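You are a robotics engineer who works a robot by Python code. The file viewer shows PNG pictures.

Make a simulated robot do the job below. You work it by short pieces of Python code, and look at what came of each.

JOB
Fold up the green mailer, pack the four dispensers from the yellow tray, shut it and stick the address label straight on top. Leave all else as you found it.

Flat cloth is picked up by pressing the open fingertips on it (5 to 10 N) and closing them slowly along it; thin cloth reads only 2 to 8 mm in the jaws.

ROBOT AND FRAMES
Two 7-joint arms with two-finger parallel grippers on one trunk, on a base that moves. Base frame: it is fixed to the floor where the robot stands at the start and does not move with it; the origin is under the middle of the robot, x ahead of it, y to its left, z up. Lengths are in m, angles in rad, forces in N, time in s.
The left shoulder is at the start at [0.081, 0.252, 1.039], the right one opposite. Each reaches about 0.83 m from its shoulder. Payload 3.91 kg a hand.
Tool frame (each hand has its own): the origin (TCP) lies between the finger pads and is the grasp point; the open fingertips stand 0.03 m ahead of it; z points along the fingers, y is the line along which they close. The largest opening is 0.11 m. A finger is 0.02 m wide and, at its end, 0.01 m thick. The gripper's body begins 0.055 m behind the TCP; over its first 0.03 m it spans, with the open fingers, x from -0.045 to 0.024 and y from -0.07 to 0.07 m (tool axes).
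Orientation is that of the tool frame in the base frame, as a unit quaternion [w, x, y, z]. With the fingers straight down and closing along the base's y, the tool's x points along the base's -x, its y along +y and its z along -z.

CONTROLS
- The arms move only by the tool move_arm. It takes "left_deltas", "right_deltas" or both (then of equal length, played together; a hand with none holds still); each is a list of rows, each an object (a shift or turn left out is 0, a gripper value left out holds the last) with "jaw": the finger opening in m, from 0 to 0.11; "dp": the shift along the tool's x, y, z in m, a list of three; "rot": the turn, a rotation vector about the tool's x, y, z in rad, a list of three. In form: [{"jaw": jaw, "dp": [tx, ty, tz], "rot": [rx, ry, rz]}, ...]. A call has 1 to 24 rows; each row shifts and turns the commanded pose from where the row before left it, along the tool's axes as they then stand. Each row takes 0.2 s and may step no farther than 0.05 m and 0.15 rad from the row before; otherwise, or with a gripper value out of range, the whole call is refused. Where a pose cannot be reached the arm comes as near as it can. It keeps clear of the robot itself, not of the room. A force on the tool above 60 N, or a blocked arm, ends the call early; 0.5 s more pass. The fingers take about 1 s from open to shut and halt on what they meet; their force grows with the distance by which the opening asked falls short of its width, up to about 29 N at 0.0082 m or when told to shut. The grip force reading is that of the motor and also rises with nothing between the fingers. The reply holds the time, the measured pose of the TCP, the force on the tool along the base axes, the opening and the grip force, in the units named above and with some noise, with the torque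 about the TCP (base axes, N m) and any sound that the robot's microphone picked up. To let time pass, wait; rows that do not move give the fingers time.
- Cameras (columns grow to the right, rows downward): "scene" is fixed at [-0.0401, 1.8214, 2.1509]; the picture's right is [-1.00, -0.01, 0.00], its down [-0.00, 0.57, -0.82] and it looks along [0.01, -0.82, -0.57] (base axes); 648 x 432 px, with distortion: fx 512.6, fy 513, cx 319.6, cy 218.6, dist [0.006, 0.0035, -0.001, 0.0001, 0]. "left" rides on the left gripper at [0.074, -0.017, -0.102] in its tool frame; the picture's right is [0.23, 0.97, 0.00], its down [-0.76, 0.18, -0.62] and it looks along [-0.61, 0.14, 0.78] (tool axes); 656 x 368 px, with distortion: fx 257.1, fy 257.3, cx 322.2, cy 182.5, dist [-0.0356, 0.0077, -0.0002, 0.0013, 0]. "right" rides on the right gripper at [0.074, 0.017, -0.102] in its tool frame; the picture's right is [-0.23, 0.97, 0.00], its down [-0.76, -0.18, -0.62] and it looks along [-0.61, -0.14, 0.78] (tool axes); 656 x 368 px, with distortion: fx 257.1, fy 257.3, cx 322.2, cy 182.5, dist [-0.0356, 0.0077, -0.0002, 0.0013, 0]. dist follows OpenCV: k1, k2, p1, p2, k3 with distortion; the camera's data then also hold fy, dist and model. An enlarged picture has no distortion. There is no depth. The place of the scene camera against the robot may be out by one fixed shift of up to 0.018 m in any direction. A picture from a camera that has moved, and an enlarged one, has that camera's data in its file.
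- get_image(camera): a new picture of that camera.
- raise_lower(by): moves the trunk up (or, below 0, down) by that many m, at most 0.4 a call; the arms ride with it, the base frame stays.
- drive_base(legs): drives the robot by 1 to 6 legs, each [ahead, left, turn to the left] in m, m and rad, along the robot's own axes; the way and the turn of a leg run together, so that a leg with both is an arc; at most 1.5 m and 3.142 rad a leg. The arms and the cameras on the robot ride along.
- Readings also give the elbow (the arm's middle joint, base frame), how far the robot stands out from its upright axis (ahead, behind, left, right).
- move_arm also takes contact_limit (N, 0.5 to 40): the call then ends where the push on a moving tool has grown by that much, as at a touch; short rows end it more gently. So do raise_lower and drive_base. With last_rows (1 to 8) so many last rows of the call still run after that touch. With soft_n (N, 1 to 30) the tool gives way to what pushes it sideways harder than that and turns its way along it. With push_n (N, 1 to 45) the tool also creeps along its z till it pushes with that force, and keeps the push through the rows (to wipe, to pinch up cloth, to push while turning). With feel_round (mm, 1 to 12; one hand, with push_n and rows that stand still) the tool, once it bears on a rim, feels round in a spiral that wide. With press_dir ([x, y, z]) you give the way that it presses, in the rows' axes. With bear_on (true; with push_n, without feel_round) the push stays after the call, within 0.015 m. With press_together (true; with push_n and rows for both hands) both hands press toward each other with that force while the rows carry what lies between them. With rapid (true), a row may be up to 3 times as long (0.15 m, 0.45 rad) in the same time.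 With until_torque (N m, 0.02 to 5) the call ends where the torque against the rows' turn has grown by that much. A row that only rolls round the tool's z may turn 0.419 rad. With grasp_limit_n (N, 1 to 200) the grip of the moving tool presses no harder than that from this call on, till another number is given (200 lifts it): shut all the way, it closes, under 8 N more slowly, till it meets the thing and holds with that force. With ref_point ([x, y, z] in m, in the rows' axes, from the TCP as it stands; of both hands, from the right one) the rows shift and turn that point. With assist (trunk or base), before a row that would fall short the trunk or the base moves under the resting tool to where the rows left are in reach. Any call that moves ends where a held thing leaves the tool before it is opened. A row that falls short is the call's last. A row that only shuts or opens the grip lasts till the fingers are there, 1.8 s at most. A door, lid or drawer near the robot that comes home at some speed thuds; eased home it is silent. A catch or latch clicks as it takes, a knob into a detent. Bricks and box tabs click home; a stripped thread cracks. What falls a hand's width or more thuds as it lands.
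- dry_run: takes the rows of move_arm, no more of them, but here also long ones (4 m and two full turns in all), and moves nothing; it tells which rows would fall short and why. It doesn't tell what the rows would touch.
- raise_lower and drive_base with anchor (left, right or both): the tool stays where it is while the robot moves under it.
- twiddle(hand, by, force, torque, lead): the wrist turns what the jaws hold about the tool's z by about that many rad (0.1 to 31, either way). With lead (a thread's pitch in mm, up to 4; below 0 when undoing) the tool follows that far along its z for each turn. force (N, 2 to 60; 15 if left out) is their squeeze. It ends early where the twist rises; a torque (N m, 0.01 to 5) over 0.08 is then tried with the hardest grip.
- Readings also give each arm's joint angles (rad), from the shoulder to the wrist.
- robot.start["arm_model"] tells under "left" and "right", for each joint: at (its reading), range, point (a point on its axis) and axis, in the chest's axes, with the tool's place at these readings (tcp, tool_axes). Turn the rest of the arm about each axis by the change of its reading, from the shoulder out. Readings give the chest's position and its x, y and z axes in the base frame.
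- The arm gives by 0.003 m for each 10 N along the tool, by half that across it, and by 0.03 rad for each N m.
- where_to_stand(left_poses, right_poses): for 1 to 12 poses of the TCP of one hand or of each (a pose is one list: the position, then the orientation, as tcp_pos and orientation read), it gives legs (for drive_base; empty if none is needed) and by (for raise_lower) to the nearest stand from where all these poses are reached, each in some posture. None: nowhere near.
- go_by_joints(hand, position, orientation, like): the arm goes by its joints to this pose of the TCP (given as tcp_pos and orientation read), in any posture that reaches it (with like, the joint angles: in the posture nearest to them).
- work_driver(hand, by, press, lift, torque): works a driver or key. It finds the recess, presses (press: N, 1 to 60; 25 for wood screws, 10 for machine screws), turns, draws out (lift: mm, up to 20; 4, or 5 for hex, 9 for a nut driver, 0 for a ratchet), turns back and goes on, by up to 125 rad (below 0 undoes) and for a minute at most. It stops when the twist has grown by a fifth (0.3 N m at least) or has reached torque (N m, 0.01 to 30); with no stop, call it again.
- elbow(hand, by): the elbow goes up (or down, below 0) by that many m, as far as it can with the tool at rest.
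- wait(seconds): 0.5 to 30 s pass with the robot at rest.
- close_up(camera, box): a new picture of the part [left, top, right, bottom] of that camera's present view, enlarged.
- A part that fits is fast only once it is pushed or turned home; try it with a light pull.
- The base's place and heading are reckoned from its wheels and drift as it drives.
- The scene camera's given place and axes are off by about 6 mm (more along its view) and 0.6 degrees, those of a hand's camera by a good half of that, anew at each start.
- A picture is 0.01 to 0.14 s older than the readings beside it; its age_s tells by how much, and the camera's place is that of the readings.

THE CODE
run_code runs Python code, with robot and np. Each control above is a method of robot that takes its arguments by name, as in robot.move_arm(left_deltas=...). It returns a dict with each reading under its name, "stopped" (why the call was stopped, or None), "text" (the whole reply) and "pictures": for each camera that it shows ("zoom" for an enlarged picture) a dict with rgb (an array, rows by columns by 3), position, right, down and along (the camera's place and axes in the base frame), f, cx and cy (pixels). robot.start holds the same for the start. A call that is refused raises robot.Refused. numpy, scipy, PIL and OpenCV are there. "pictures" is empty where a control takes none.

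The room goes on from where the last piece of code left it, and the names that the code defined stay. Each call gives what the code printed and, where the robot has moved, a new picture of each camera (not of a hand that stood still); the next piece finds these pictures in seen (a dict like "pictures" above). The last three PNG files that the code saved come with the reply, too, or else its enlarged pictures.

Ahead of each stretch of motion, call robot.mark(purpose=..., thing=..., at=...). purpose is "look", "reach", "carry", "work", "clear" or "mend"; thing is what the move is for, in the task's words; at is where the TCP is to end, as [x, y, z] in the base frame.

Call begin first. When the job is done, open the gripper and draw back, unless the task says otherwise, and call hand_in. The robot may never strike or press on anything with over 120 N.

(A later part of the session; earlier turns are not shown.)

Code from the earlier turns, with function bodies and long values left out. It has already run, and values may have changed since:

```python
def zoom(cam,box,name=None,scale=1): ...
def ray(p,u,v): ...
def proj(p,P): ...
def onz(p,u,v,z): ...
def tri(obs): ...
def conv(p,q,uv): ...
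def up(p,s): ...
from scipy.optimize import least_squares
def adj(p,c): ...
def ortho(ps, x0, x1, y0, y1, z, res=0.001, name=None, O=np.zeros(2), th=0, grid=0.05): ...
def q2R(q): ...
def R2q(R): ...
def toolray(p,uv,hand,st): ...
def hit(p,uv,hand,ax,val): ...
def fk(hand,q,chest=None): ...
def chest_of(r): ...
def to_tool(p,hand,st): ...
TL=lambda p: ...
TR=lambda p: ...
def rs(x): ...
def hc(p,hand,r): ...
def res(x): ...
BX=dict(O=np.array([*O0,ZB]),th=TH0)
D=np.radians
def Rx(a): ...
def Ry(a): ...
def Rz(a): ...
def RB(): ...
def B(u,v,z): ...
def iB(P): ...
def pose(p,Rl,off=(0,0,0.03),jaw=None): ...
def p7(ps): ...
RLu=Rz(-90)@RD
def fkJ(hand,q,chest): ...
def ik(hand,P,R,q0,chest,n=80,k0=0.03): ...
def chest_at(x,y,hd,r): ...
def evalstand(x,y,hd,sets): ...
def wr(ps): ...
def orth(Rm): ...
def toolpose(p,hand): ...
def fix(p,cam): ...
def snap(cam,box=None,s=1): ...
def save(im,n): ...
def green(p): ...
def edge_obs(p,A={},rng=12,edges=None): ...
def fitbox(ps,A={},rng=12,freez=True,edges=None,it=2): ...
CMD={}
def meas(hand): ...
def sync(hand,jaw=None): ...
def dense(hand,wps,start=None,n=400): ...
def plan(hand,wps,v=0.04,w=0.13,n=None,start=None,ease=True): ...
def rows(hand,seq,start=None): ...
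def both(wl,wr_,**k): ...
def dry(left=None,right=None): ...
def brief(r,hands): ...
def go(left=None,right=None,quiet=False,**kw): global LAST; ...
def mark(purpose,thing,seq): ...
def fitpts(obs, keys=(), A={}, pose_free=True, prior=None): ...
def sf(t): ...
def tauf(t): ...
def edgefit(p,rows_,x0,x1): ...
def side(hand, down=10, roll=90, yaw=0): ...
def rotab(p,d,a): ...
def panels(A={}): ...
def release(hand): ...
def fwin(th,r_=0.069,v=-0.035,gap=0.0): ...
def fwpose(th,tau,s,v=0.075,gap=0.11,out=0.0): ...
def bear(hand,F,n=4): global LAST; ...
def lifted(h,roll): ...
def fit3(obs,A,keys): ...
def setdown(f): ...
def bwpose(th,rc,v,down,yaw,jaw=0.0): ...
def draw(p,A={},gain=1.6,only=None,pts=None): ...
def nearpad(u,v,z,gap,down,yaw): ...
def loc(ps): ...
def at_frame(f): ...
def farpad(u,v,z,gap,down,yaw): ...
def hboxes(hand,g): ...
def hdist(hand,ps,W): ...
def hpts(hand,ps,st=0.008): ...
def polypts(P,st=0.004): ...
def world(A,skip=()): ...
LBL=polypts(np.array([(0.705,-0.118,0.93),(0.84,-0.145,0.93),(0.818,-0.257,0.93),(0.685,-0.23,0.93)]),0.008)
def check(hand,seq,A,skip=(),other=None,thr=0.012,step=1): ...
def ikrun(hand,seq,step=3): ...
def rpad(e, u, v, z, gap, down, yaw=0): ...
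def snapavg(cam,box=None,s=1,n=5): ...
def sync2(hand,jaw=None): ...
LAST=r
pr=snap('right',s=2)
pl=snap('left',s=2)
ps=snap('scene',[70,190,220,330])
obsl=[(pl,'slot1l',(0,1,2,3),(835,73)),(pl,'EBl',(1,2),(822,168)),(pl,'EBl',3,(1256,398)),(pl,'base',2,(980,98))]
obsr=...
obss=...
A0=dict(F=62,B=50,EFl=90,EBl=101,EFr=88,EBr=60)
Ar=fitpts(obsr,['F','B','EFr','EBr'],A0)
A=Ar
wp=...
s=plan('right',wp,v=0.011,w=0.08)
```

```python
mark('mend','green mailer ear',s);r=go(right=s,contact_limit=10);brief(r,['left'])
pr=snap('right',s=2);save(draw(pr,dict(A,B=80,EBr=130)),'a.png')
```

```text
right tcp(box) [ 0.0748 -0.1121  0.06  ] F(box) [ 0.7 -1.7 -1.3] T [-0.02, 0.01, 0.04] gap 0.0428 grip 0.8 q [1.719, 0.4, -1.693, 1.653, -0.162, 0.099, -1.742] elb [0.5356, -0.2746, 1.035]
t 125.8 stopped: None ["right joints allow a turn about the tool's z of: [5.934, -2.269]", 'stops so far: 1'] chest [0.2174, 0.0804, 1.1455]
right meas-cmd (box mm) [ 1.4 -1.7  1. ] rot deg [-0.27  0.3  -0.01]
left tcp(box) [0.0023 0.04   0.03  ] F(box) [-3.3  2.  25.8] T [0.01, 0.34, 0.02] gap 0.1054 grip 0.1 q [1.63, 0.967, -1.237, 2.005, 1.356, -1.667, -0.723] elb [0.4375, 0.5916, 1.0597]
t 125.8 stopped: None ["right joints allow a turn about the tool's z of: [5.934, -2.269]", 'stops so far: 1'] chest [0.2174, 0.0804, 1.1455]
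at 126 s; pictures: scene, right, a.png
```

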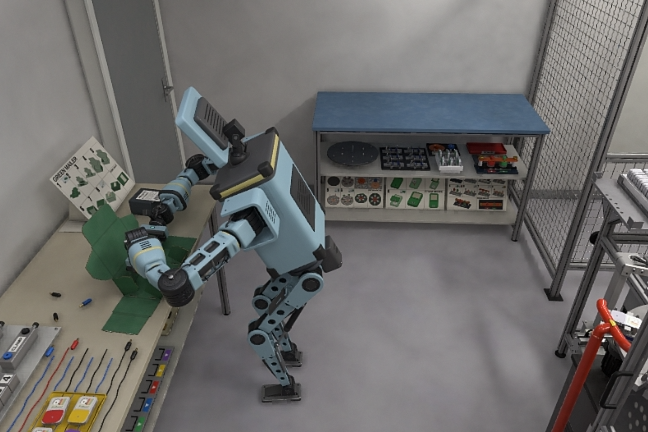

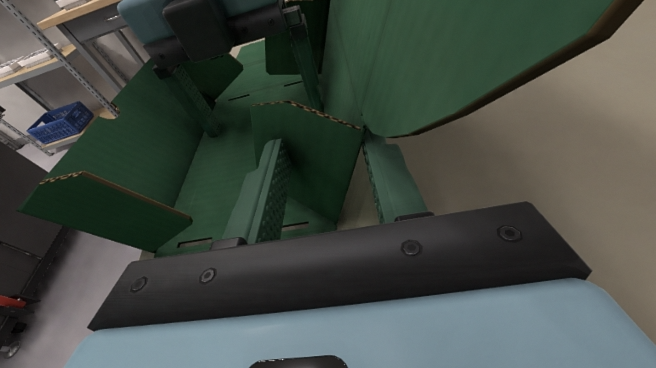

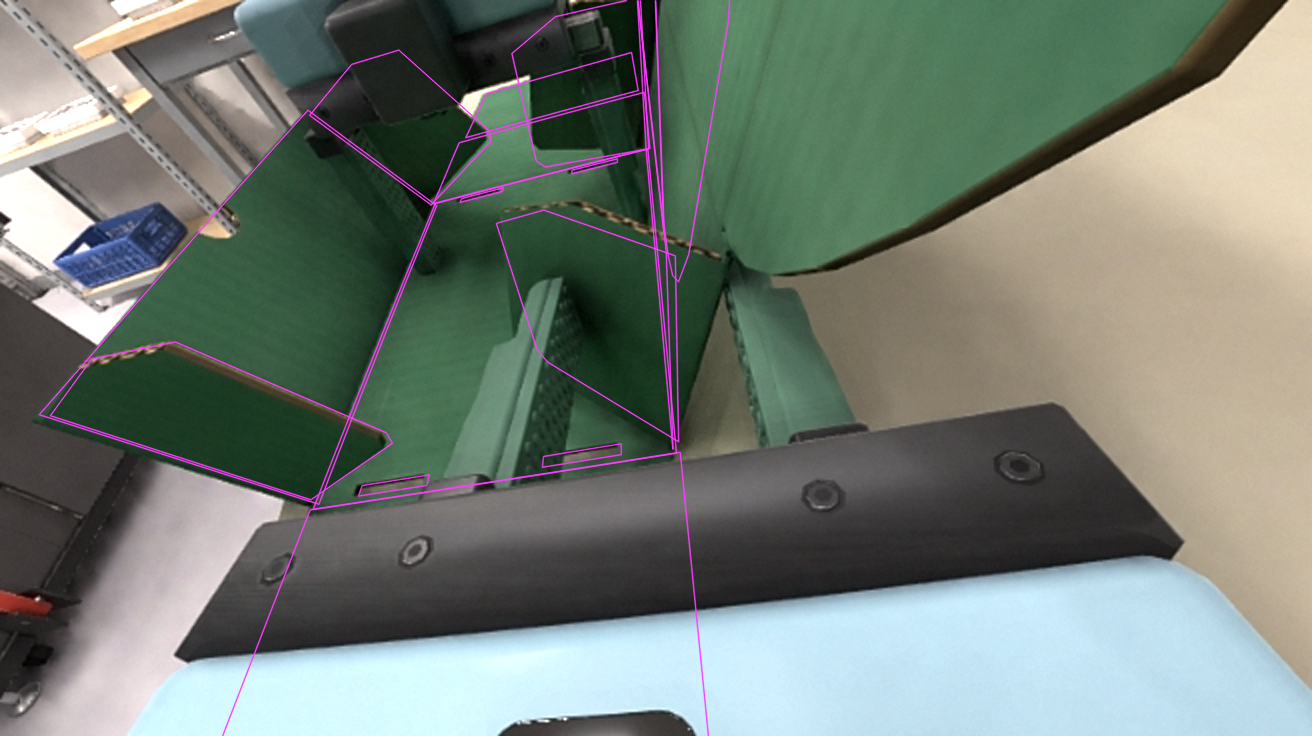

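```python
A=dict(A,B=90,EBr=171)
s=[pose((0.0705,-0.081,0.053),side('right',11,90),jaw=0.003)]*3
mark('work','green mailer ear',s);r=go(right=s);brief(r,['left'])
release('left');cl=CMD['left'];cr=CMD['right'];print(iB(cl[0]))
d=np.array([-0.026,0,0]);fs=[0.1,0.35,0.65,0.9,1.0]
sl=[(cl[0]+d*f+[0,0,0.006],cl[1],cl[2]) for f in fs];sr=[(cr[0]+d*f,cr[1],0.003) for f in fs]
if r['right_finger_gap']>0.005 and not r['stopped']:
    mark('carry','green mailer',sr);r=go(sl,sr);BX['O']=BX['O']+d
pr=snap('right',s=2);pl=snap('left',s=2);ps=snap('scene',[90,170,240,340])
save(draw(pr,A),'a.png');save(draw(pl,A,2.2),'b.png');save(draw(ps,A),'c.png')
```

```text
right tcp(box) [ 0.0717 -0.1101  0.0613] F(box) [ 1.4 -0.5  2. ] T [0.02, 0.13, 0.05] gap 0.0062 grip 8.3 q [1.721, 0.4, -1.693, 1.662, -0.162, 0.091, -1.738] elb [0.5375, -0.271, 1.0336]
t 126.4 stopped: None ["right joints allow a turn about the tool's z of: [6.109, -2.269]", 'stops so far: 1'] chest [0.2174, 0.0804, 1.1455]
right meas-cmd (box mm) [ 0.7 -1.3  2.3] rot deg [-0.1   0.37 -0.05]
left tcp(box) [0.0023 0.04   0.03  ] F(box) [-3.1  2.7 25.9] T [0.02, 0.33, 0.05] gap 0.1054 grip 0.1 q [1.63, 0.967, -1.237, 2.005, 1.354, -1.667, -0.723] elb [0.4375, 0.5916, 1.0597]
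t 126.4 stopped: None ["right joints allow a turn about the tool's z of: [6.109, -2.269]", 'stops so far: 1'] chest [0.2174, 0.0804, 1.1455]
[0.0039 0.0411 0.0161]
left tcp(box) [-0.0216  0.037   0.0301] F(box) [ 2.1  2.6 11.7] T [0.0, 0.17, -0.08] gap 0.1057 grip 0.0 q [1.609, 1.016, -1.23, 2.105, 1.358, -1.663, -0.674] elb [0.4217, 0.5995, 1.0636]
right tcp(box) [ 0.0472 -0.1149  0.0602] F(box) [ 4.1 -0.8  2.9] T [0.07, -0.14, -0.11] gap 0.0055 grip 9.6 q [1.696, 0.426, -1.693, 1.765, -0.185, 0.009, -1.749] elb [0.5299, -0.2811, 1.0288]
t 127.8 stopped: None ["left joints allow a turn about the tool's z of: [2.269, -3.665]", "right joints allow a turn about the tool's z of: [6.283, -3.84]", 'stops so far: 1'] chest [0.2188, 0.0811, 1.1464]
left meas-cmd (box mm) [1.9 1.  6.6] rot deg [-0.04  0.01 -0.18]
right meas-cmd (box mm) [ 2.7 -0.1  1.5] rot deg [ 0.24  0.08 -0.28]
at 128 s; pictures: scene, right, left, a.png, b.png, c.png
```

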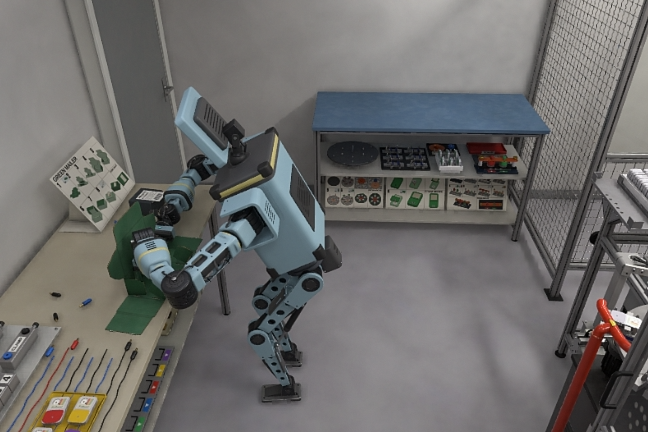

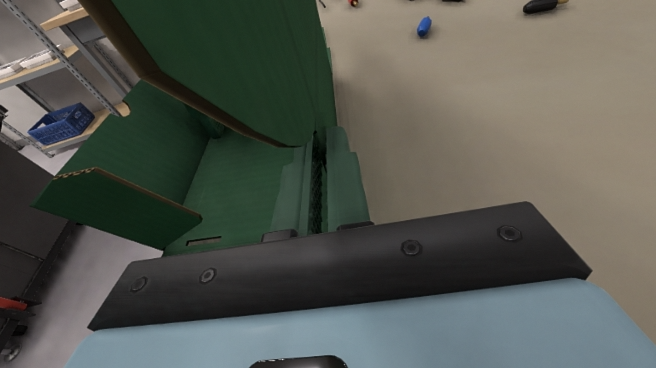

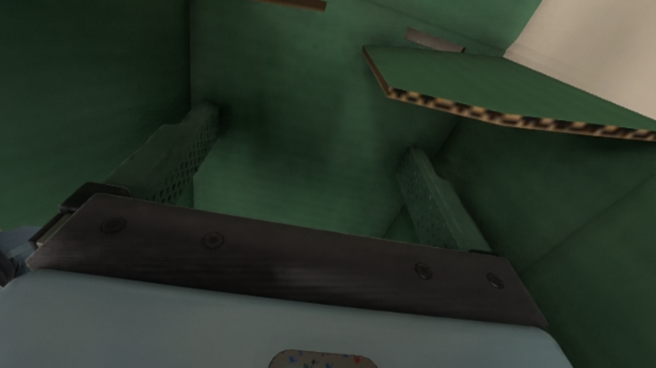

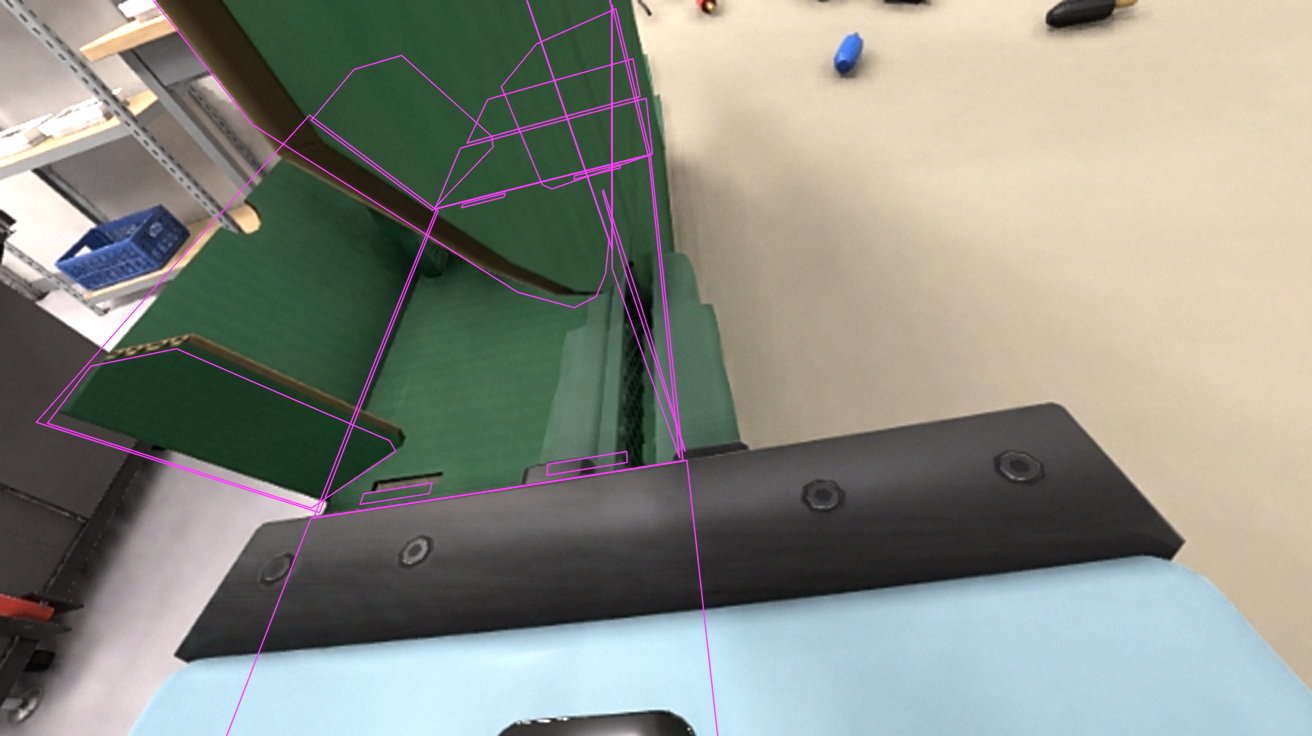

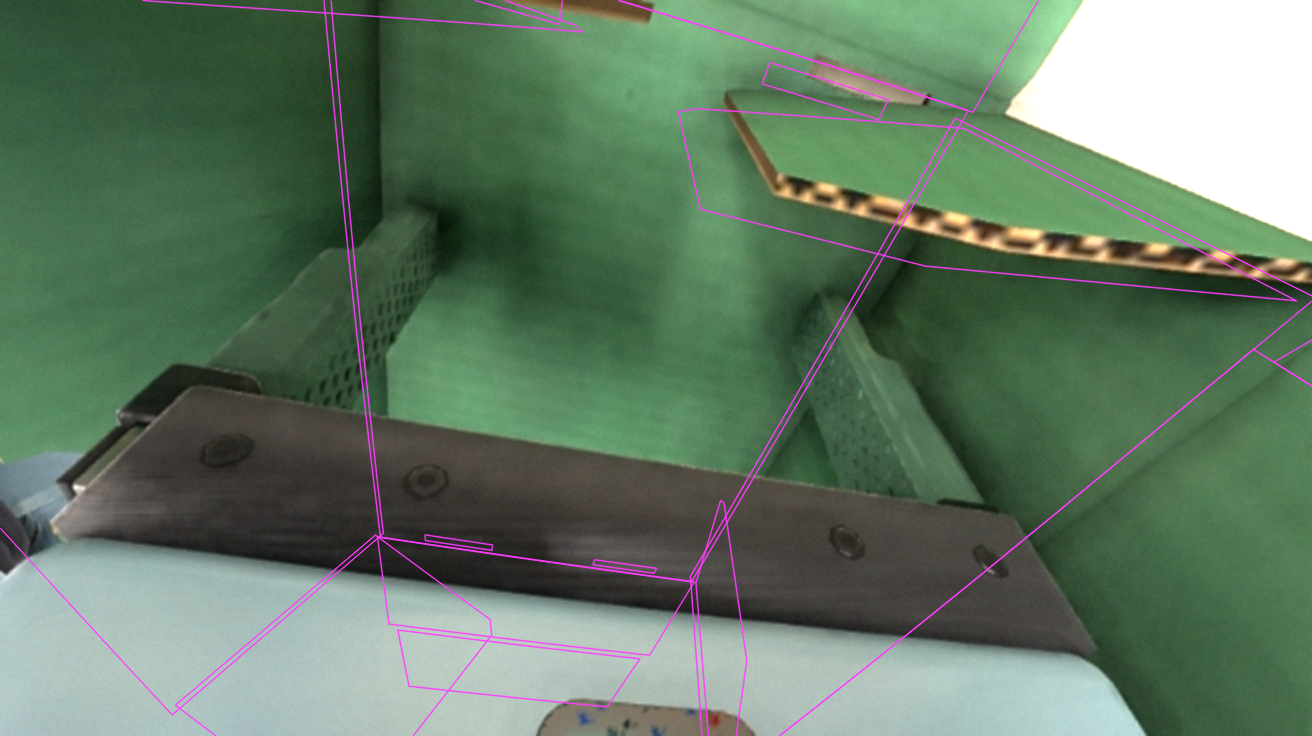

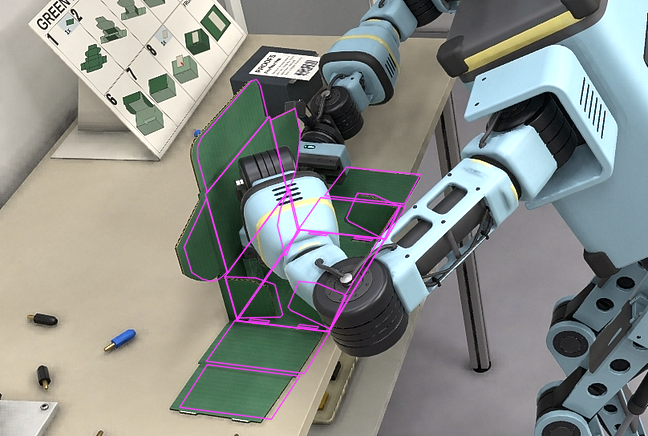

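```python
obsl=[(pl,'slot1l',(0,1,2,3),(868,84)),(pl,'EBl',(1,2),(728,96)),(pl,'EBl',3,(778,184)),(pl,'EBl',4,(1010,238)),(pl,'base',2,(1008,112)),(pl,'EFl',(1,2),(653,11))]
obsr=[(pr,'slot-1r',(0,1,2,3),(407,483)),(pr,'EFr',3,(192,337)),(pr,'EFr',(1,2),(403,440)),(pr,'EFr',5,(58,413))]
A0=dict(F=62.9,B=90,EFl=90,EBl=100,EFr=88.5,EBr=171)
Al=fitpts(obsl,['B','EBl'],A0)
Ar=fitpts(obsr,[],A0)
A=fitpts(obsl+obsr,['B','EBl'],A0)
save(draw(ps,A),'c.png');save(draw(pl,A,2.2),'b.png')
print(B(-0.0655,-0.278,0),B(-0.0715,-0.1065,0))
for h in('left','right'):
    t,R=meas(h);print(h,iB(t+0.03*R[:,2]),iB(np.array(LAST[h+'_tcp_pos'])+0.03*R[:,2]),iB(CMD[h][0]+0.03*R[:,2]),(RB().T@R).round(2))
```

```text
pose [0.5987 0.3154] -11.33 {'F': 62.9, 'B': 90.7, 'EFl': 90, 'EBl': 100.1, 'EFr': 88.5, 'EBr': 171} res mm [ 0.7  0.8  1.2 -0.4 -0.6 -0.3 -0.1  1.2  0.4 -0.3 -1.6 -0.6]
pose [0.5946 0.3144] -9.23 {'F': 62.9, 'B': 90, 'EFl': 90, 'EBl': 100, 'EFr': 88.5, 'EBr': 171} res mm [-1.1  0.9 -0.1  0.4  0.  -1.3  1.1  0.6]
pose [0.5979 0.3137] -10.95 {'F': 62.9, 'B': 89.7, 'EFl': 90, 'EBl': 98.3, 'EFr': 88.5, 'EBr': 171} res mm [-1.6  2.4 -0.1 -0.9 -0.7 -0.4 -0.   1.8 -2.1  1.1 -3.6  1.6 -0.6 -0.1  0.9 -0.7  0.3 -1.6  4.6 -3.1]
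[0.4808 0.0531 0.863 ] [0.5074 0.2227 0.863 ]
left [-0.001   0.0396 -0.0013] [-0.0027  0.0387  0.0001] [-0.0028  0.0385 -0.0079] [[-0.04  1.    0.  ]
 [ 1.    0.04  0.01]
 [ 0.01  0.   -1.  ]]
right [ 0.0696 -0.0823  0.0546] [ 0.0692 -0.0823  0.0546] [ 0.0669 -0.0822  0.0531] [[-0.    1.   -0.02]
 [ 0.19  0.02  0.98]
 [ 0.98 -0.   -0.19]]
at 128 s; pictures: c.png, b.png
```

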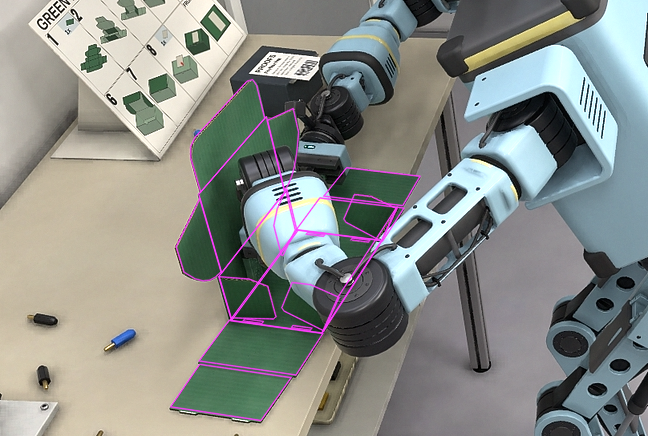

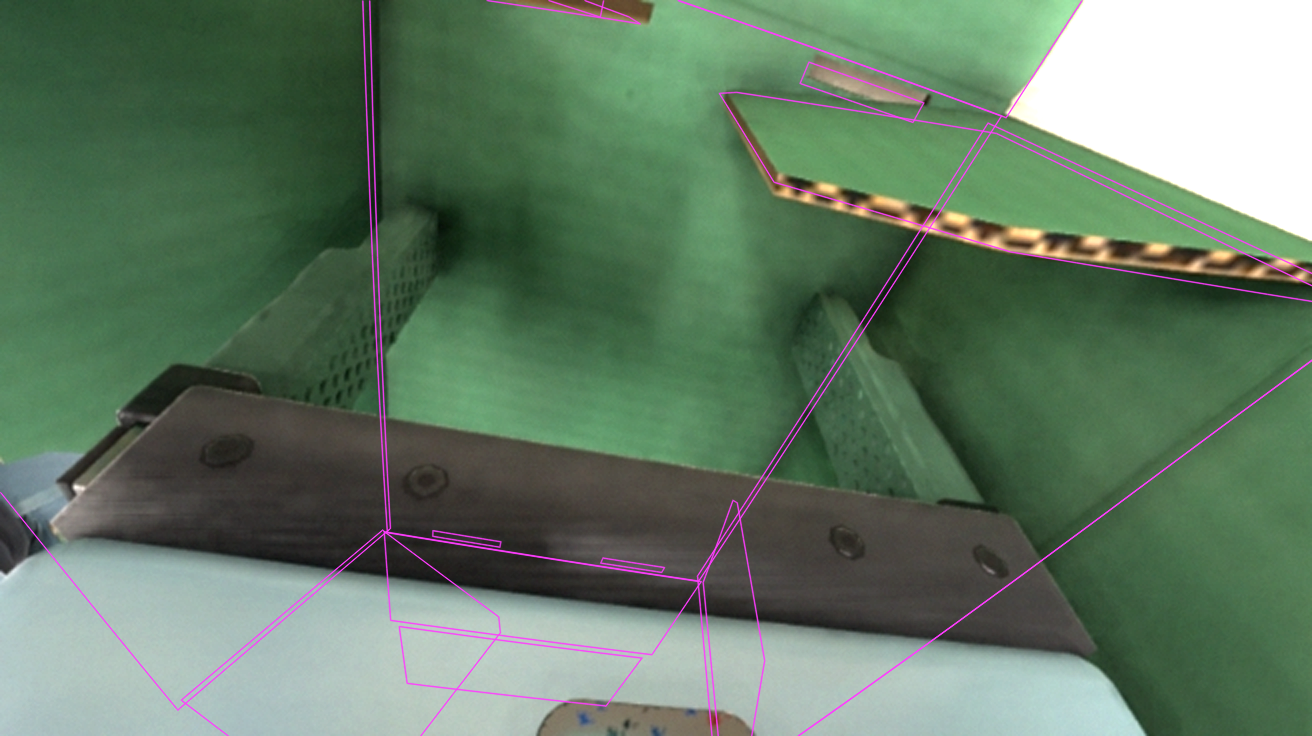

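```python
c=CMD['left']
s=[(c[0]+[0,0,0.012],c[1],0.104)]
s+=plan('left',[pose((-0.008,0.046,0.05),RLu,jaw=0.104),pose((-0.017,0.066,0.095),RLu,jaw=0.104),pose((-0.02,0.102,0.097),RLu,jaw=0.104)],start=s[-1],v=0.032)
check('left',s,A,skip=('base',))
dry(s)
mark('reach','green mailer ears',s);r=go(s);brief(r,['right'])
pl=snap('left',s=2);save(draw(pl,A,2.0),'b.png')
```

```text
0 tip [-0.003  0.039  0.004] g 0.104 ztab 6 ['F/tip-1 9', 'B/car 6', 'L/car 6']
1 tip [-0.004  0.04   0.017] g 0.104 ztab 20 ['B/fin+1 9', 'L/car 7']
2 tip [-0.007  0.044  0.044] g 0.104 ztab 46 ['L/car 11']
3 tip [-0.011  0.051  0.07 ] g 0.104 ztab 72 []
4 tip [-0.016  0.062  0.093] g 0.104 ztab 96 []
5 tip [-0.019  0.089  0.097] g 0.104 ztab 99 ['EFl/tip-1 10']
6 tip [-0.02   0.102  0.097] g 0.104 ztab 100 ['EFl/tip-1 10']
DRY every row is in reach
left tcp(box) [-0.0233  0.1033  0.1288] F(box) [ 0.1  0.  -0.3] T [0.0, -0.02, 0.01] gap 0.1036 grip 0.1 q [1.752, 1.192, -1.091, 2.098, 1.59, -1.808, -0.873] elb [0.3797, 0.6322, 1.1094]
t 129.6 stopped: None ["left joints allow a turn about the tool's z of: [2.094, -3.84]", 'stops so far: 1'] chest [0.2181, 0.0797, 1.1452]
left meas-cmd (box mm) [-2.1  3.   2.2] rot deg [-0.14 -0.04  0.31]
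right tcp(box) [ 0.0682 -0.1108  0.0598] F(box) [ 0.9 -0.1  3.7] T [0.1, 0.0, -0.06] gap 0.0054 grip 9.3 q [1.691, 0.424, -1.691, 1.763, -0.183, 0.014, -1.747] elb [0.5338, -0.2833, 1.0259]
t 129.6 stopped: None ["left joints allow a turn about the tool's z of: [2.094, -3.84]", 'stops so far: 1'] chest [0.2181, 0.0797, 1.1452]
at 130 s; pictures: scene, left, b.png
```

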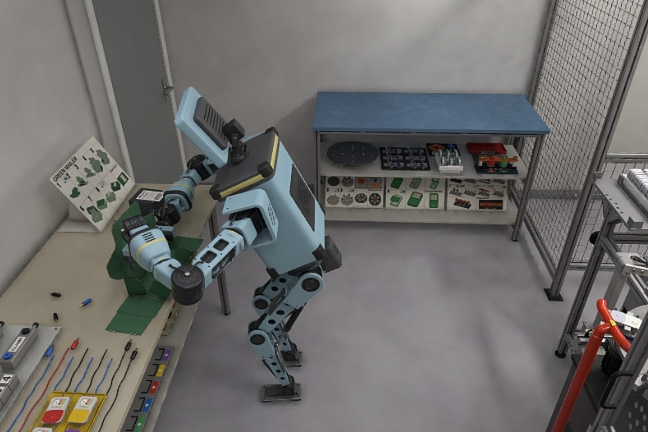

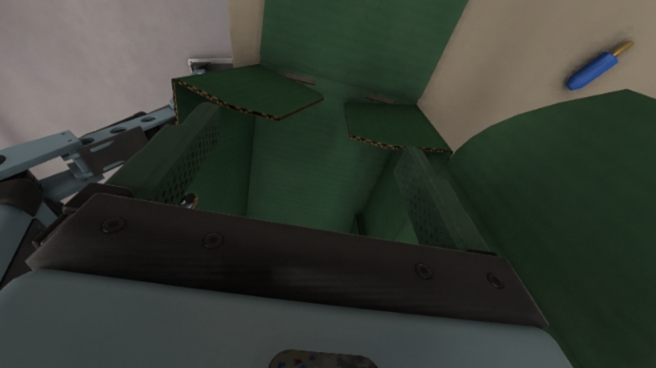

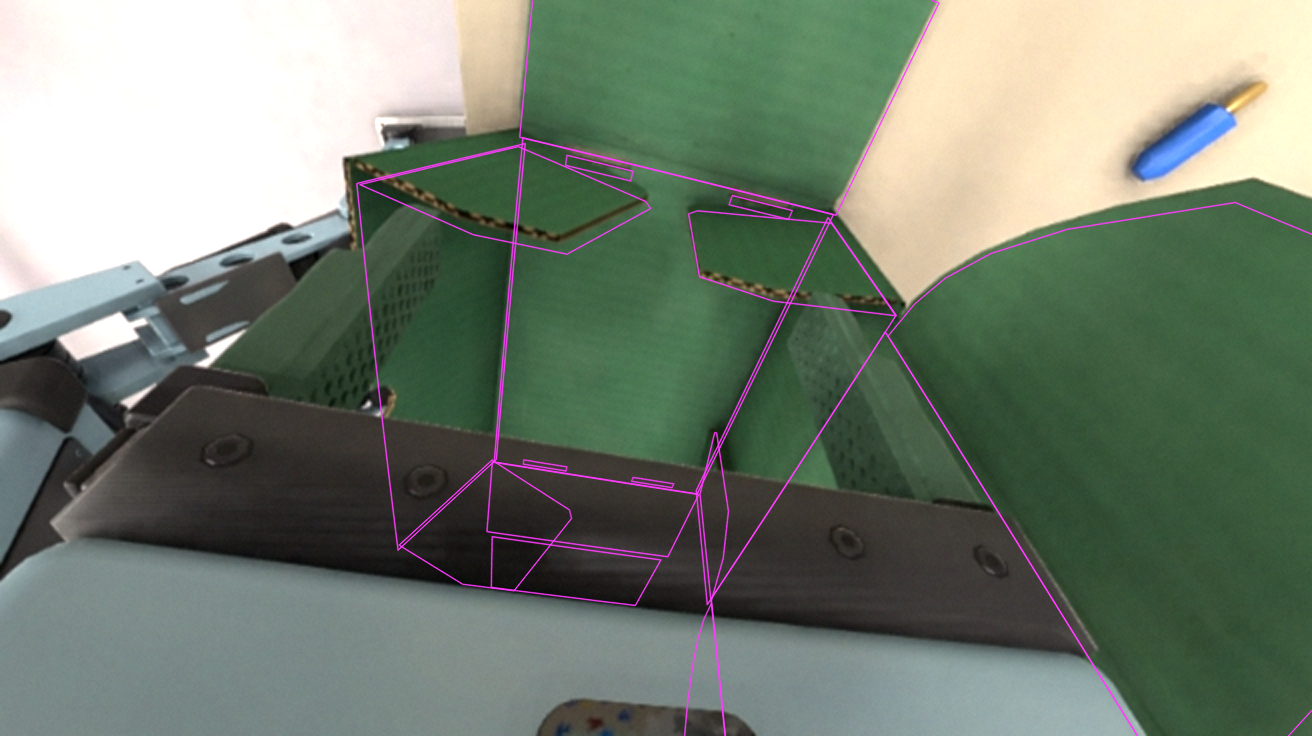

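```python
def fit6(obs,keys,A,w=0.3):
    A=dict(A);x0=np.r_[0,0,0,0,0,[A[k] for k in keys]]
    def T(x,X):
        c=np.array([0,-0.1065,0]);return (Rz(x[2])@Rx(x[3])@Ry(x[4])@(X-c).T).T+c+[x[0]/1000,x[1]/1000,0]
    def f(x):
        a=dict(A);a.update(zip(keys,x[5:]));Pn=panels(a);r=[]
        for p,k,i,uv in obs:
            X=Pn[k][i] if isinstance(i,int) else np.mean([Pn[k][j] for j in i],0)
            W=B(*T(x,X));r+=list((proj(p,W)[0]-uv)/p['f']*np.linalg.norm(W-p['position'])*1000)
        return np.r_[r,x[:2]*w,x[2:5]*w]
    s_=least_squares(f,x0);A.update(zip(keys,s_.x[5:].round(1).tolist()));print('du dv yaw roll pitch',s_.x[:5].round(2),A,s_.fun[:-5].round(1))
    return A,(lambda X:T(s_.x,X))
obs=[(pl,'EFl',(1,2),(646,196)),(pl,'EFl',3,(556,238)),(pl,'EFl',4,(462,215)),(pl,'EFl',5,(349,160)),(pl,'EBl',3,(701,273)),(pl,'EBl',5,(901,304)),(pl,'Sl',0,(520,128)),(pl,'Sl',1,(836,211)),(pl,'Dl',5,(1254,179)),(pl,'EBl',(1,2),(690,209))]
A2,Tf=fit6(obs,['F','B','EFl','EBl'],A)
P=panels(A2);print(Tf(P['EFl']),Tf(P['EBl']))
t,R=meas('left')
for sg in(1,-1):print(iB(t+R@[0,sg*0.052,0.03]),proj(pl,t+R@[0.01,sg*0.052,0.03]))
ps=snap('scene',[90,230,190,340]);save(draw(ps,A),'c.png')
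```

```text
du dv yaw roll pitch [-2.66  2.92 -0.56 -0.59 -0.26] {'F': 60.8, 'B': 88.4, 'EFl': 90.5, 'EBl': 100.2, 'EFr': 88.5, 'EBr': 171} [-0.7 -0.  -0.4 -0.1 -0.4 -0.1  1.1  0.9  0.5 -0.1 -0.4  0.6 -0.1 -0.9 -0.4 -1.3 -0.3  0.3  1.2  0.3]
[[-0.0736  0.1066 -0.0011]
 [-0.0189  0.1058  0.0298]
 [-0.0172  0.1058  0.0359]
 [-0.0455  0.1066  0.086 ]
 [-0.0732  0.1071  0.0852]
 [-0.112   0.1076  0.0668]] [[ 0.0712  0.1052 -0.0001]
 [ 0.0093  0.0947  0.0015]
 [ 0.0049  0.094   0.0061]
 [ 0.0063  0.0946  0.0636]
 [ 0.0307  0.0988  0.076 ]
 [ 0.073   0.106   0.0779]]
[0.0299 0.1052 0.0992] [[812.4287 288.1881]]
[-0.0741  0.1046  0.0991] [[442.8001 207.9039]]
at 130 s; pictures: c.png
```

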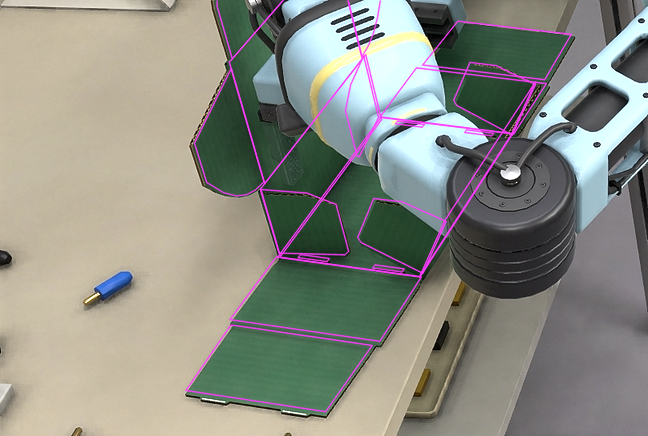

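```python
BX['O']=B(-0.0012,0.0022,0);BX['th']+=D(-0.4)
sync2('left',0.104);print(iB(CMD['left'][0]))
def earp(phi,v,dz,o=0.044,h=0.078,far=0.0282):
    un=-0.0715-h*np.sin(D(phi))+o*np.cos(D(phi));z=-0.00125+h*np.cos(D(phi))+min(o,0.043)*np.sin(D(phi))+dz
    return pose(((un+far)/2,v,z),RLu,jaw=far-un)
s=[earp(28.5,0.104,0.002),earp(28.5,0.104,-0.0035)]+[earp(p_,0.104-0.007*(28-p_)/28,-0.004) for p_ in(25.5,22,18,14,10,6,2.8,0)]
for P_,R_,j in s:print(iB(P_).round(4),round(j,4))
mark('work','green mailer front wall',s);r=go(s);brief(r,['right'])
A=dict(A,F=90,B=90,EFl=100,EBl=100)
pl=snap('left',s=2);save(draw(pl,A,2.0),'b.png');ps=snap('scene',[90,230,190,340]);save(draw(ps,A),'c.png')
```

```text
[-0.0222  0.1018  0.129 ]
[-0.0209  0.104   0.1198] 0.0983
[-0.0209  0.104   0.1143] 0.0983
[-0.0186  0.1034  0.1137] 0.0936
[-0.0159  0.1025  0.1132] 0.0881
[-0.0128  0.1015  0.1122] 0.082
[-0.0097  0.1005  0.1108] 0.0759
[-0.0068  0.0995  0.109 ] 0.0699
[-0.0038  0.0985  0.1068] 0.0641
[-0.0016  0.0977  0.1048] 0.0596
[0.0003 0.097  0.1028] 0.0557
left tcp(box) [-0.0024  0.0945  0.1074] F(box) [-5.2  0.2 12.2] T [0.03, -0.05, 0.01] gap 0.055 grip 0.0 q [1.721, 1.122, -1.117, 2.035, 1.522, -1.785, -0.894] elb [0.3993, 0.6236, 1.0961]
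t 131.7 stopped: None ["left joints allow a turn about the tool's z of: [2.094, -3.84]", 'stops so far: 1'] chest [0.2178, 0.0798, 1.1464]
left meas-cmd (box mm) [-0.3 -2.8  4.3] rot deg [ 0.3   0.23 -0.29]
right tcp(box) [ 0.07   -0.1126  0.0598] F(box) [2.1 1.6 3.3] T [0.1, -0.01, -0.09] gap 0.0054 grip 9.4 q [1.689, 0.424, -1.691, 1.759, -0.183, 0.014, -1.747] elb [0.5338, -0.2833, 1.0259]
t 131.7 stopped: None ["left joints allow a turn about the tool's z of: [2.094, -3.84]", 'stops so far: 1'] chest [0.2178, 0.0798, 1.1464]
at 132 s; pictures: scene, left, b.png, c.png
```

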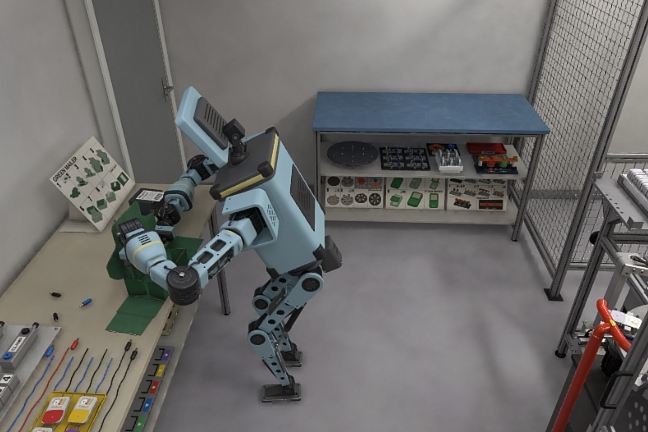

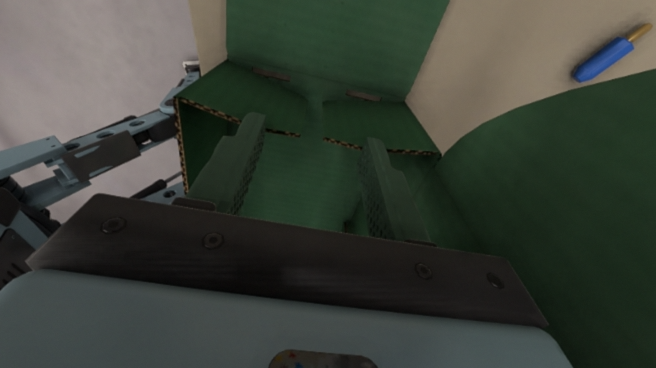

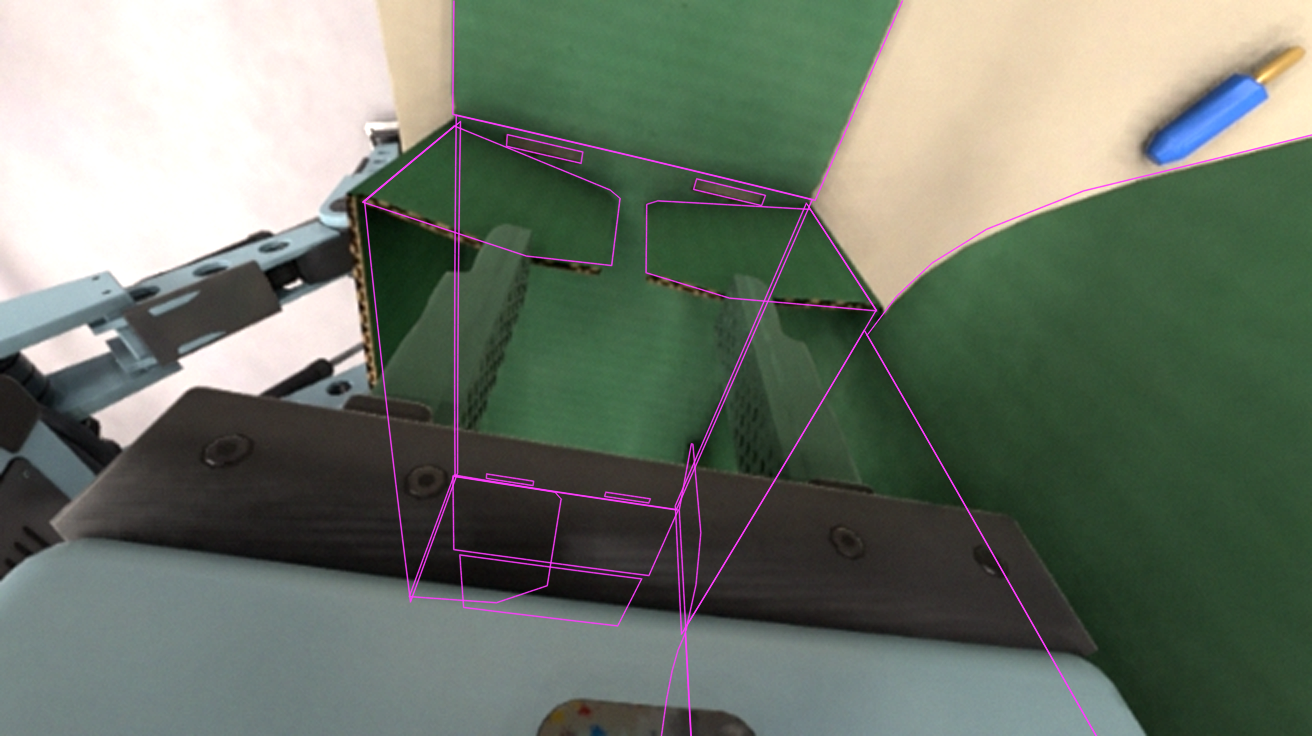

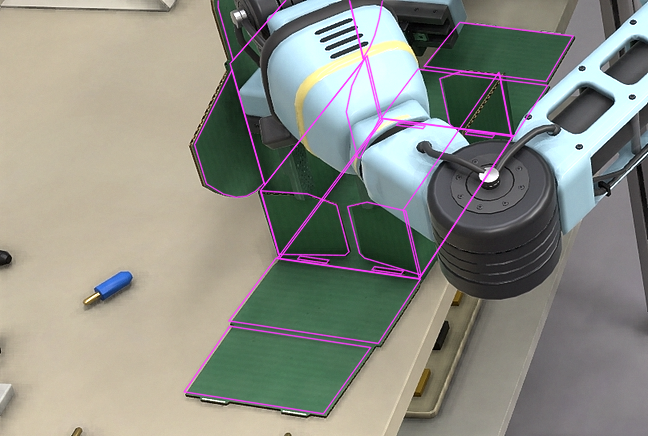

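```python
c=CMD['left']
s=[(c[0]+RB()@[0,-dv,dz],c[1],g) for dv,dz,g in((0.003,0,0.0557),(0.008,0,0.0557),(0.013,-0.0005,0.060),(0.017,-0.001,0.064),(0.018,-0.0015,0.064))]
mark('work','green mailer ears',s);r=go(s);r=bear('left',26,n=4);brief(r,['right'])
A=dict(A,F=91,B=91,EFl=130,EBl=130)
pl=snap('left',s=2);save(draw(pl,A,2.0),'b.png');ps=snap('scene',[90,230,190,340]);save(draw(ps,A),'c.png')
```

```text
left tcp(box) [0.0005 0.0773 0.1064] F(box) [ 0.1  4.8 11.6] T [0.1, -0.26, 0.09] gap 0.0639 grip 1.8 q [1.719, 1.086, -1.119, 2.063, 1.504, -1.789, -0.829] elb [0.4116, 0.6188, 1.0929]
t 133.1 stopped: None ["left joints allow a turn about the tool's z of: [2.094, -3.84]", 'stops so far: 1'] chest [0.2182, 0.08, 1.1463]
left meas-cmd (box mm) [ 1.7 -1.1  4.4] rot deg [ 0.71 -0.54  0.1 ]
left tcp(box) [0.001  0.0769 0.1058] F(box) [-1.1  5.4 25.8] T [0.21, -0.17, 0.01] gap 0.0639 grip 0.1 q [1.716, 1.086, -1.119, 2.066, 1.497, -1.785, -0.829] elb [0.4099, 0.6165, 1.095]
t 134.1 stopped: None ["left joints allow a turn about the tool's z of: [2.094, -3.84]", 'stops so far: 1'] chest [0.2168, 0.0807, 1.1477]
right tcp(box) [ 0.0674 -0.1122  0.0597] F(box) [-1.3  0.8  3.8] T [0.04, -0.16, 0.09] gap 0.0056 grip 9.0 q [1.691, 0.422, -1.695, 1.761, -0.187, 0.017, -1.751] elb [0.5338, -0.2833, 1.0259]
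t 134.1 stopped: None ["left joints allow a turn about the tool's z of: [2.094, -3.84]", 'stops so far: 1'] chest [0.2168, 0.0807, 1.1477]
at 134 s; pictures: scene, left, b.png, c.png
```

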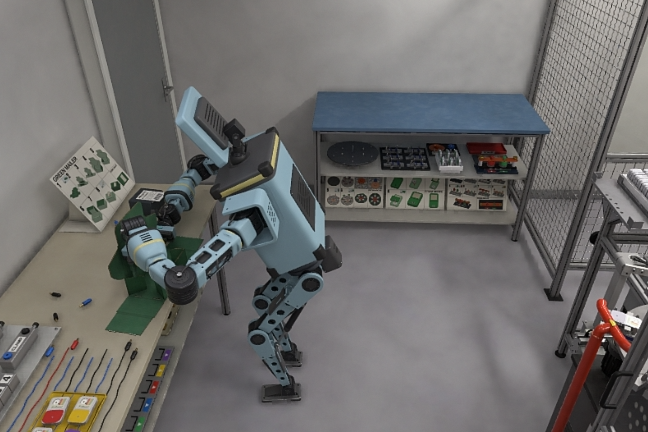

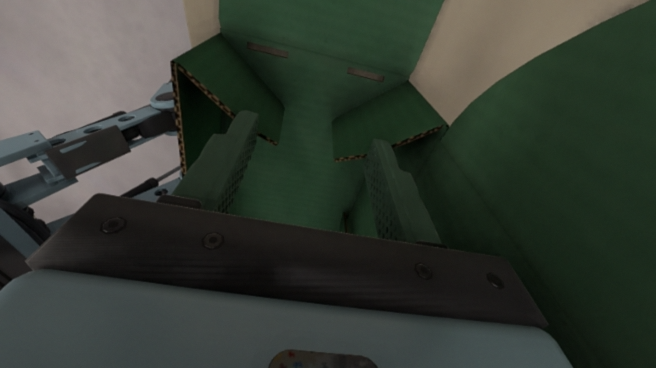

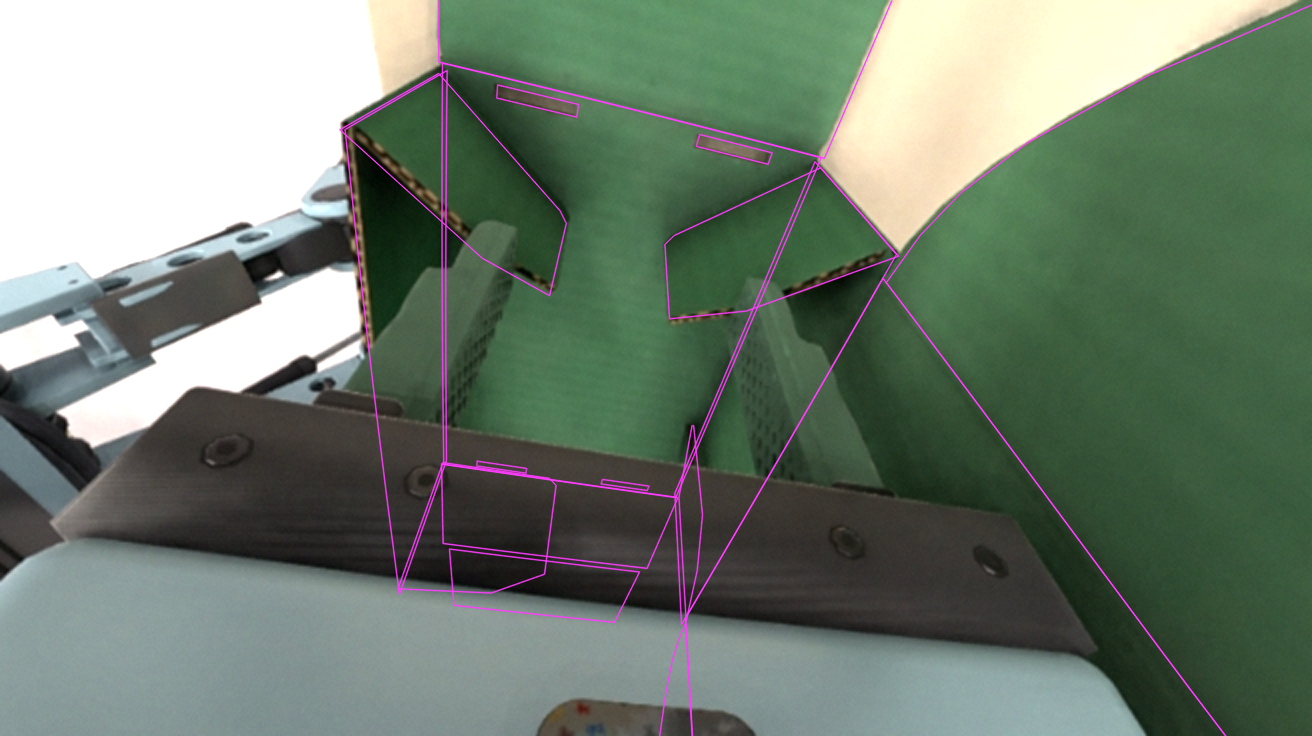

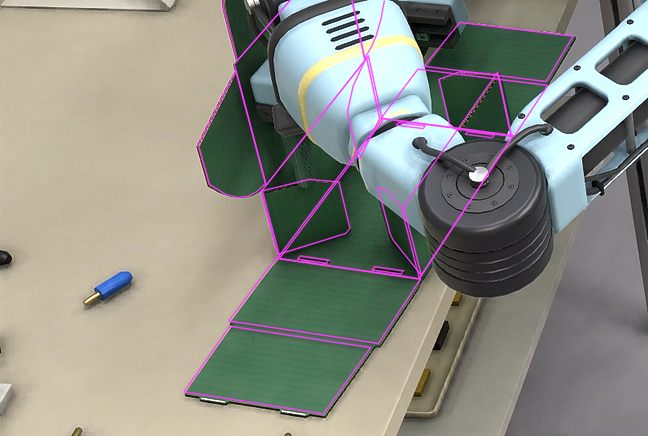

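```python
release('left')
def armclear(hand,seq,step=2):
    q=LAST[hand+'_joint angles'];ch=chest_of(LAST)
    for i,ps in enumerate(seq):
        q,e,p_,m=ik(hand,ps[0],ps[1],q,ch,n=25,k0=0.005)
        d=(p_[3]-p_[5]);d/=np.linalg.norm(d);cs=[p_[5]+d*t for t in(0.06,0.1,0.14)]
        zt=min(c[2]-0.088*np.sqrt(1-d[2]**2) for c in cs)-0.8605;dl=min(np.linalg.norm(LBL-c,axis=1).min() for c in cs)-0.088
        if i%step==0 or i==len(seq)-1 or e>0.002:print(i,q.round(2),'err %.3f'%e,'marg %.2f'%m.min(),'elb',p_[3].round(2),'wr',p_[5].round(2),'forearm: table %.0f label %.0f'%(zt*1000,dl*1000))
sync2('right',0.003);c=CMD['right']
s=[(c[0]+RB()@[-0.003,0,0],c[1],0.022),(c[0]+RB()@[-0.01,-0.004,0.001],c[1],0.045)]
wp=[pose((0.054,-0.115,0.062),side('right',16,90,0),jaw=0.05),pose((0.025,-0.175,0.07),side('right',30,68,4),jaw=0.03),pose((-0.03,-0.255,0.055),side('right',45,24,5),jaw=0.0),pose((-0.058,-0.304,0.012),side('right',50,0,5),jaw=0.0)]
s+=plan('right',wp,start=s[-1],v=0.035,w=0.148);print(len(s))
A=dict(A,EBr=98)
check('right',s[3:],A,skip=('EFl','EBl','Sl','Il'),step=2);armclear('right',s);dry(right=s)
```

```text
16
0 tip [ 0.048 -0.134  0.066] g 0.048 ztab 53 []
2 tip [ 0.032 -0.164  0.07 ] g 0.035 ztab 58 []
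4 tip [ 0.014 -0.193  0.068] g 0.022 ztab 55 []
6 tip [-0.006 -0.22   0.063] g 0.009 ztab 53 []
8 tip [-0.025 -0.247  0.057] g 0.000 ztab 51 []
10 tip [-0.044 -0.279  0.039] g 0.000 ztab 35 []
12 tip [-0.058 -0.304  0.012] g 0.000 ztab 9 []
0 [ 1.69  0.42 -1.7   1.77 -0.2   0.01 -1.74] err 0.000 marg 0.74 elb [ 0.53 -0.28  1.03] wr [0.61 0.01 0.96] forearm: table 26 label 49
2 [ 1.78  0.48 -1.78  1.88 -0.18 -0.08 -1.7 ] err 0.000 marg 0.63 elb [ 0.53 -0.3   1.05] wr [ 0.59 -0.01  0.97] forearm: table 45 label 61
4 [ 2.13  0.52 -2.06  2.05 -0.11 -0.12 -1.7 ] err 0.000 marg 0.46 elb [ 0.54 -0.31  1.15] wr [ 0.57 -0.04  1.02] forearm: table 108 label 95
6 [ 2.32  0.51 -2.21  2.14 -0.17 -0.1  -1.79] err 0.000 marg 0.36 elb [ 0.53 -0.31  1.21] wr [ 0.56 -0.05  1.04] forearm: table 141 label 122
8 [ 2.48  0.47 -2.35  2.24 -0.25 -0.12 -1.9 ] err 0.000 marg 0.22 elb [ 0.52 -0.3   1.25] wr [ 0.54 -0.06  1.06] forearm: table 168 label 148
10 [ 2.61  0.42 -2.46  2.33 -0.34 -0.16 -2.01] err 0.000 marg 0.11 elb [ 0.51 -0.29  1.29] wr [ 0.52 -0.07  1.07] forearm: table 190 label 172
12 [ 2.71  0.37 -2.57  2.43 -0.45 -0.21 -2.16] err 0.001 marg 0.00 elb [ 0.5  -0.28  1.32] wr [ 0.49 -0.09  1.07] forearm: table 205 label 192
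13 [ 2.7   0.37 -2.57  2.47 -0.4  -0.25 -2.38] err 0.032 marg 0.00 elb [ 0.5  -0.28  1.32] wr [ 0.48 -0.09  1.07] forearm: table 204 label 199
14 [ 2.66  0.39 -2.57  2.5  -0.28 -0.29 -2.7 ] err 0.052 marg 0.00 elb [ 0.5  -0.28  1.3 ] wr [ 0.47 -0.09  1.06] forearm: table 193 label 198
15 [ 2.62  0.43 -2.57  2.51 -0.16 -0.31 -2.94] err 0.051 marg 0.00 elb [ 0.51 -0.3   1.29] wr [ 0.46 -0.1   1.05] forearm: table 182 label 194
DRY right hand would fall short: row 15, 16 (row 15: joint 3, 4, 7 at its end (1 is at the shoulder); short by 0.007 m and 0.035 rad; another posture of the arm reaches the last pose; with assist the robot looks for a place from which the rows are in reach)
at 134 s; pictures: scene
```

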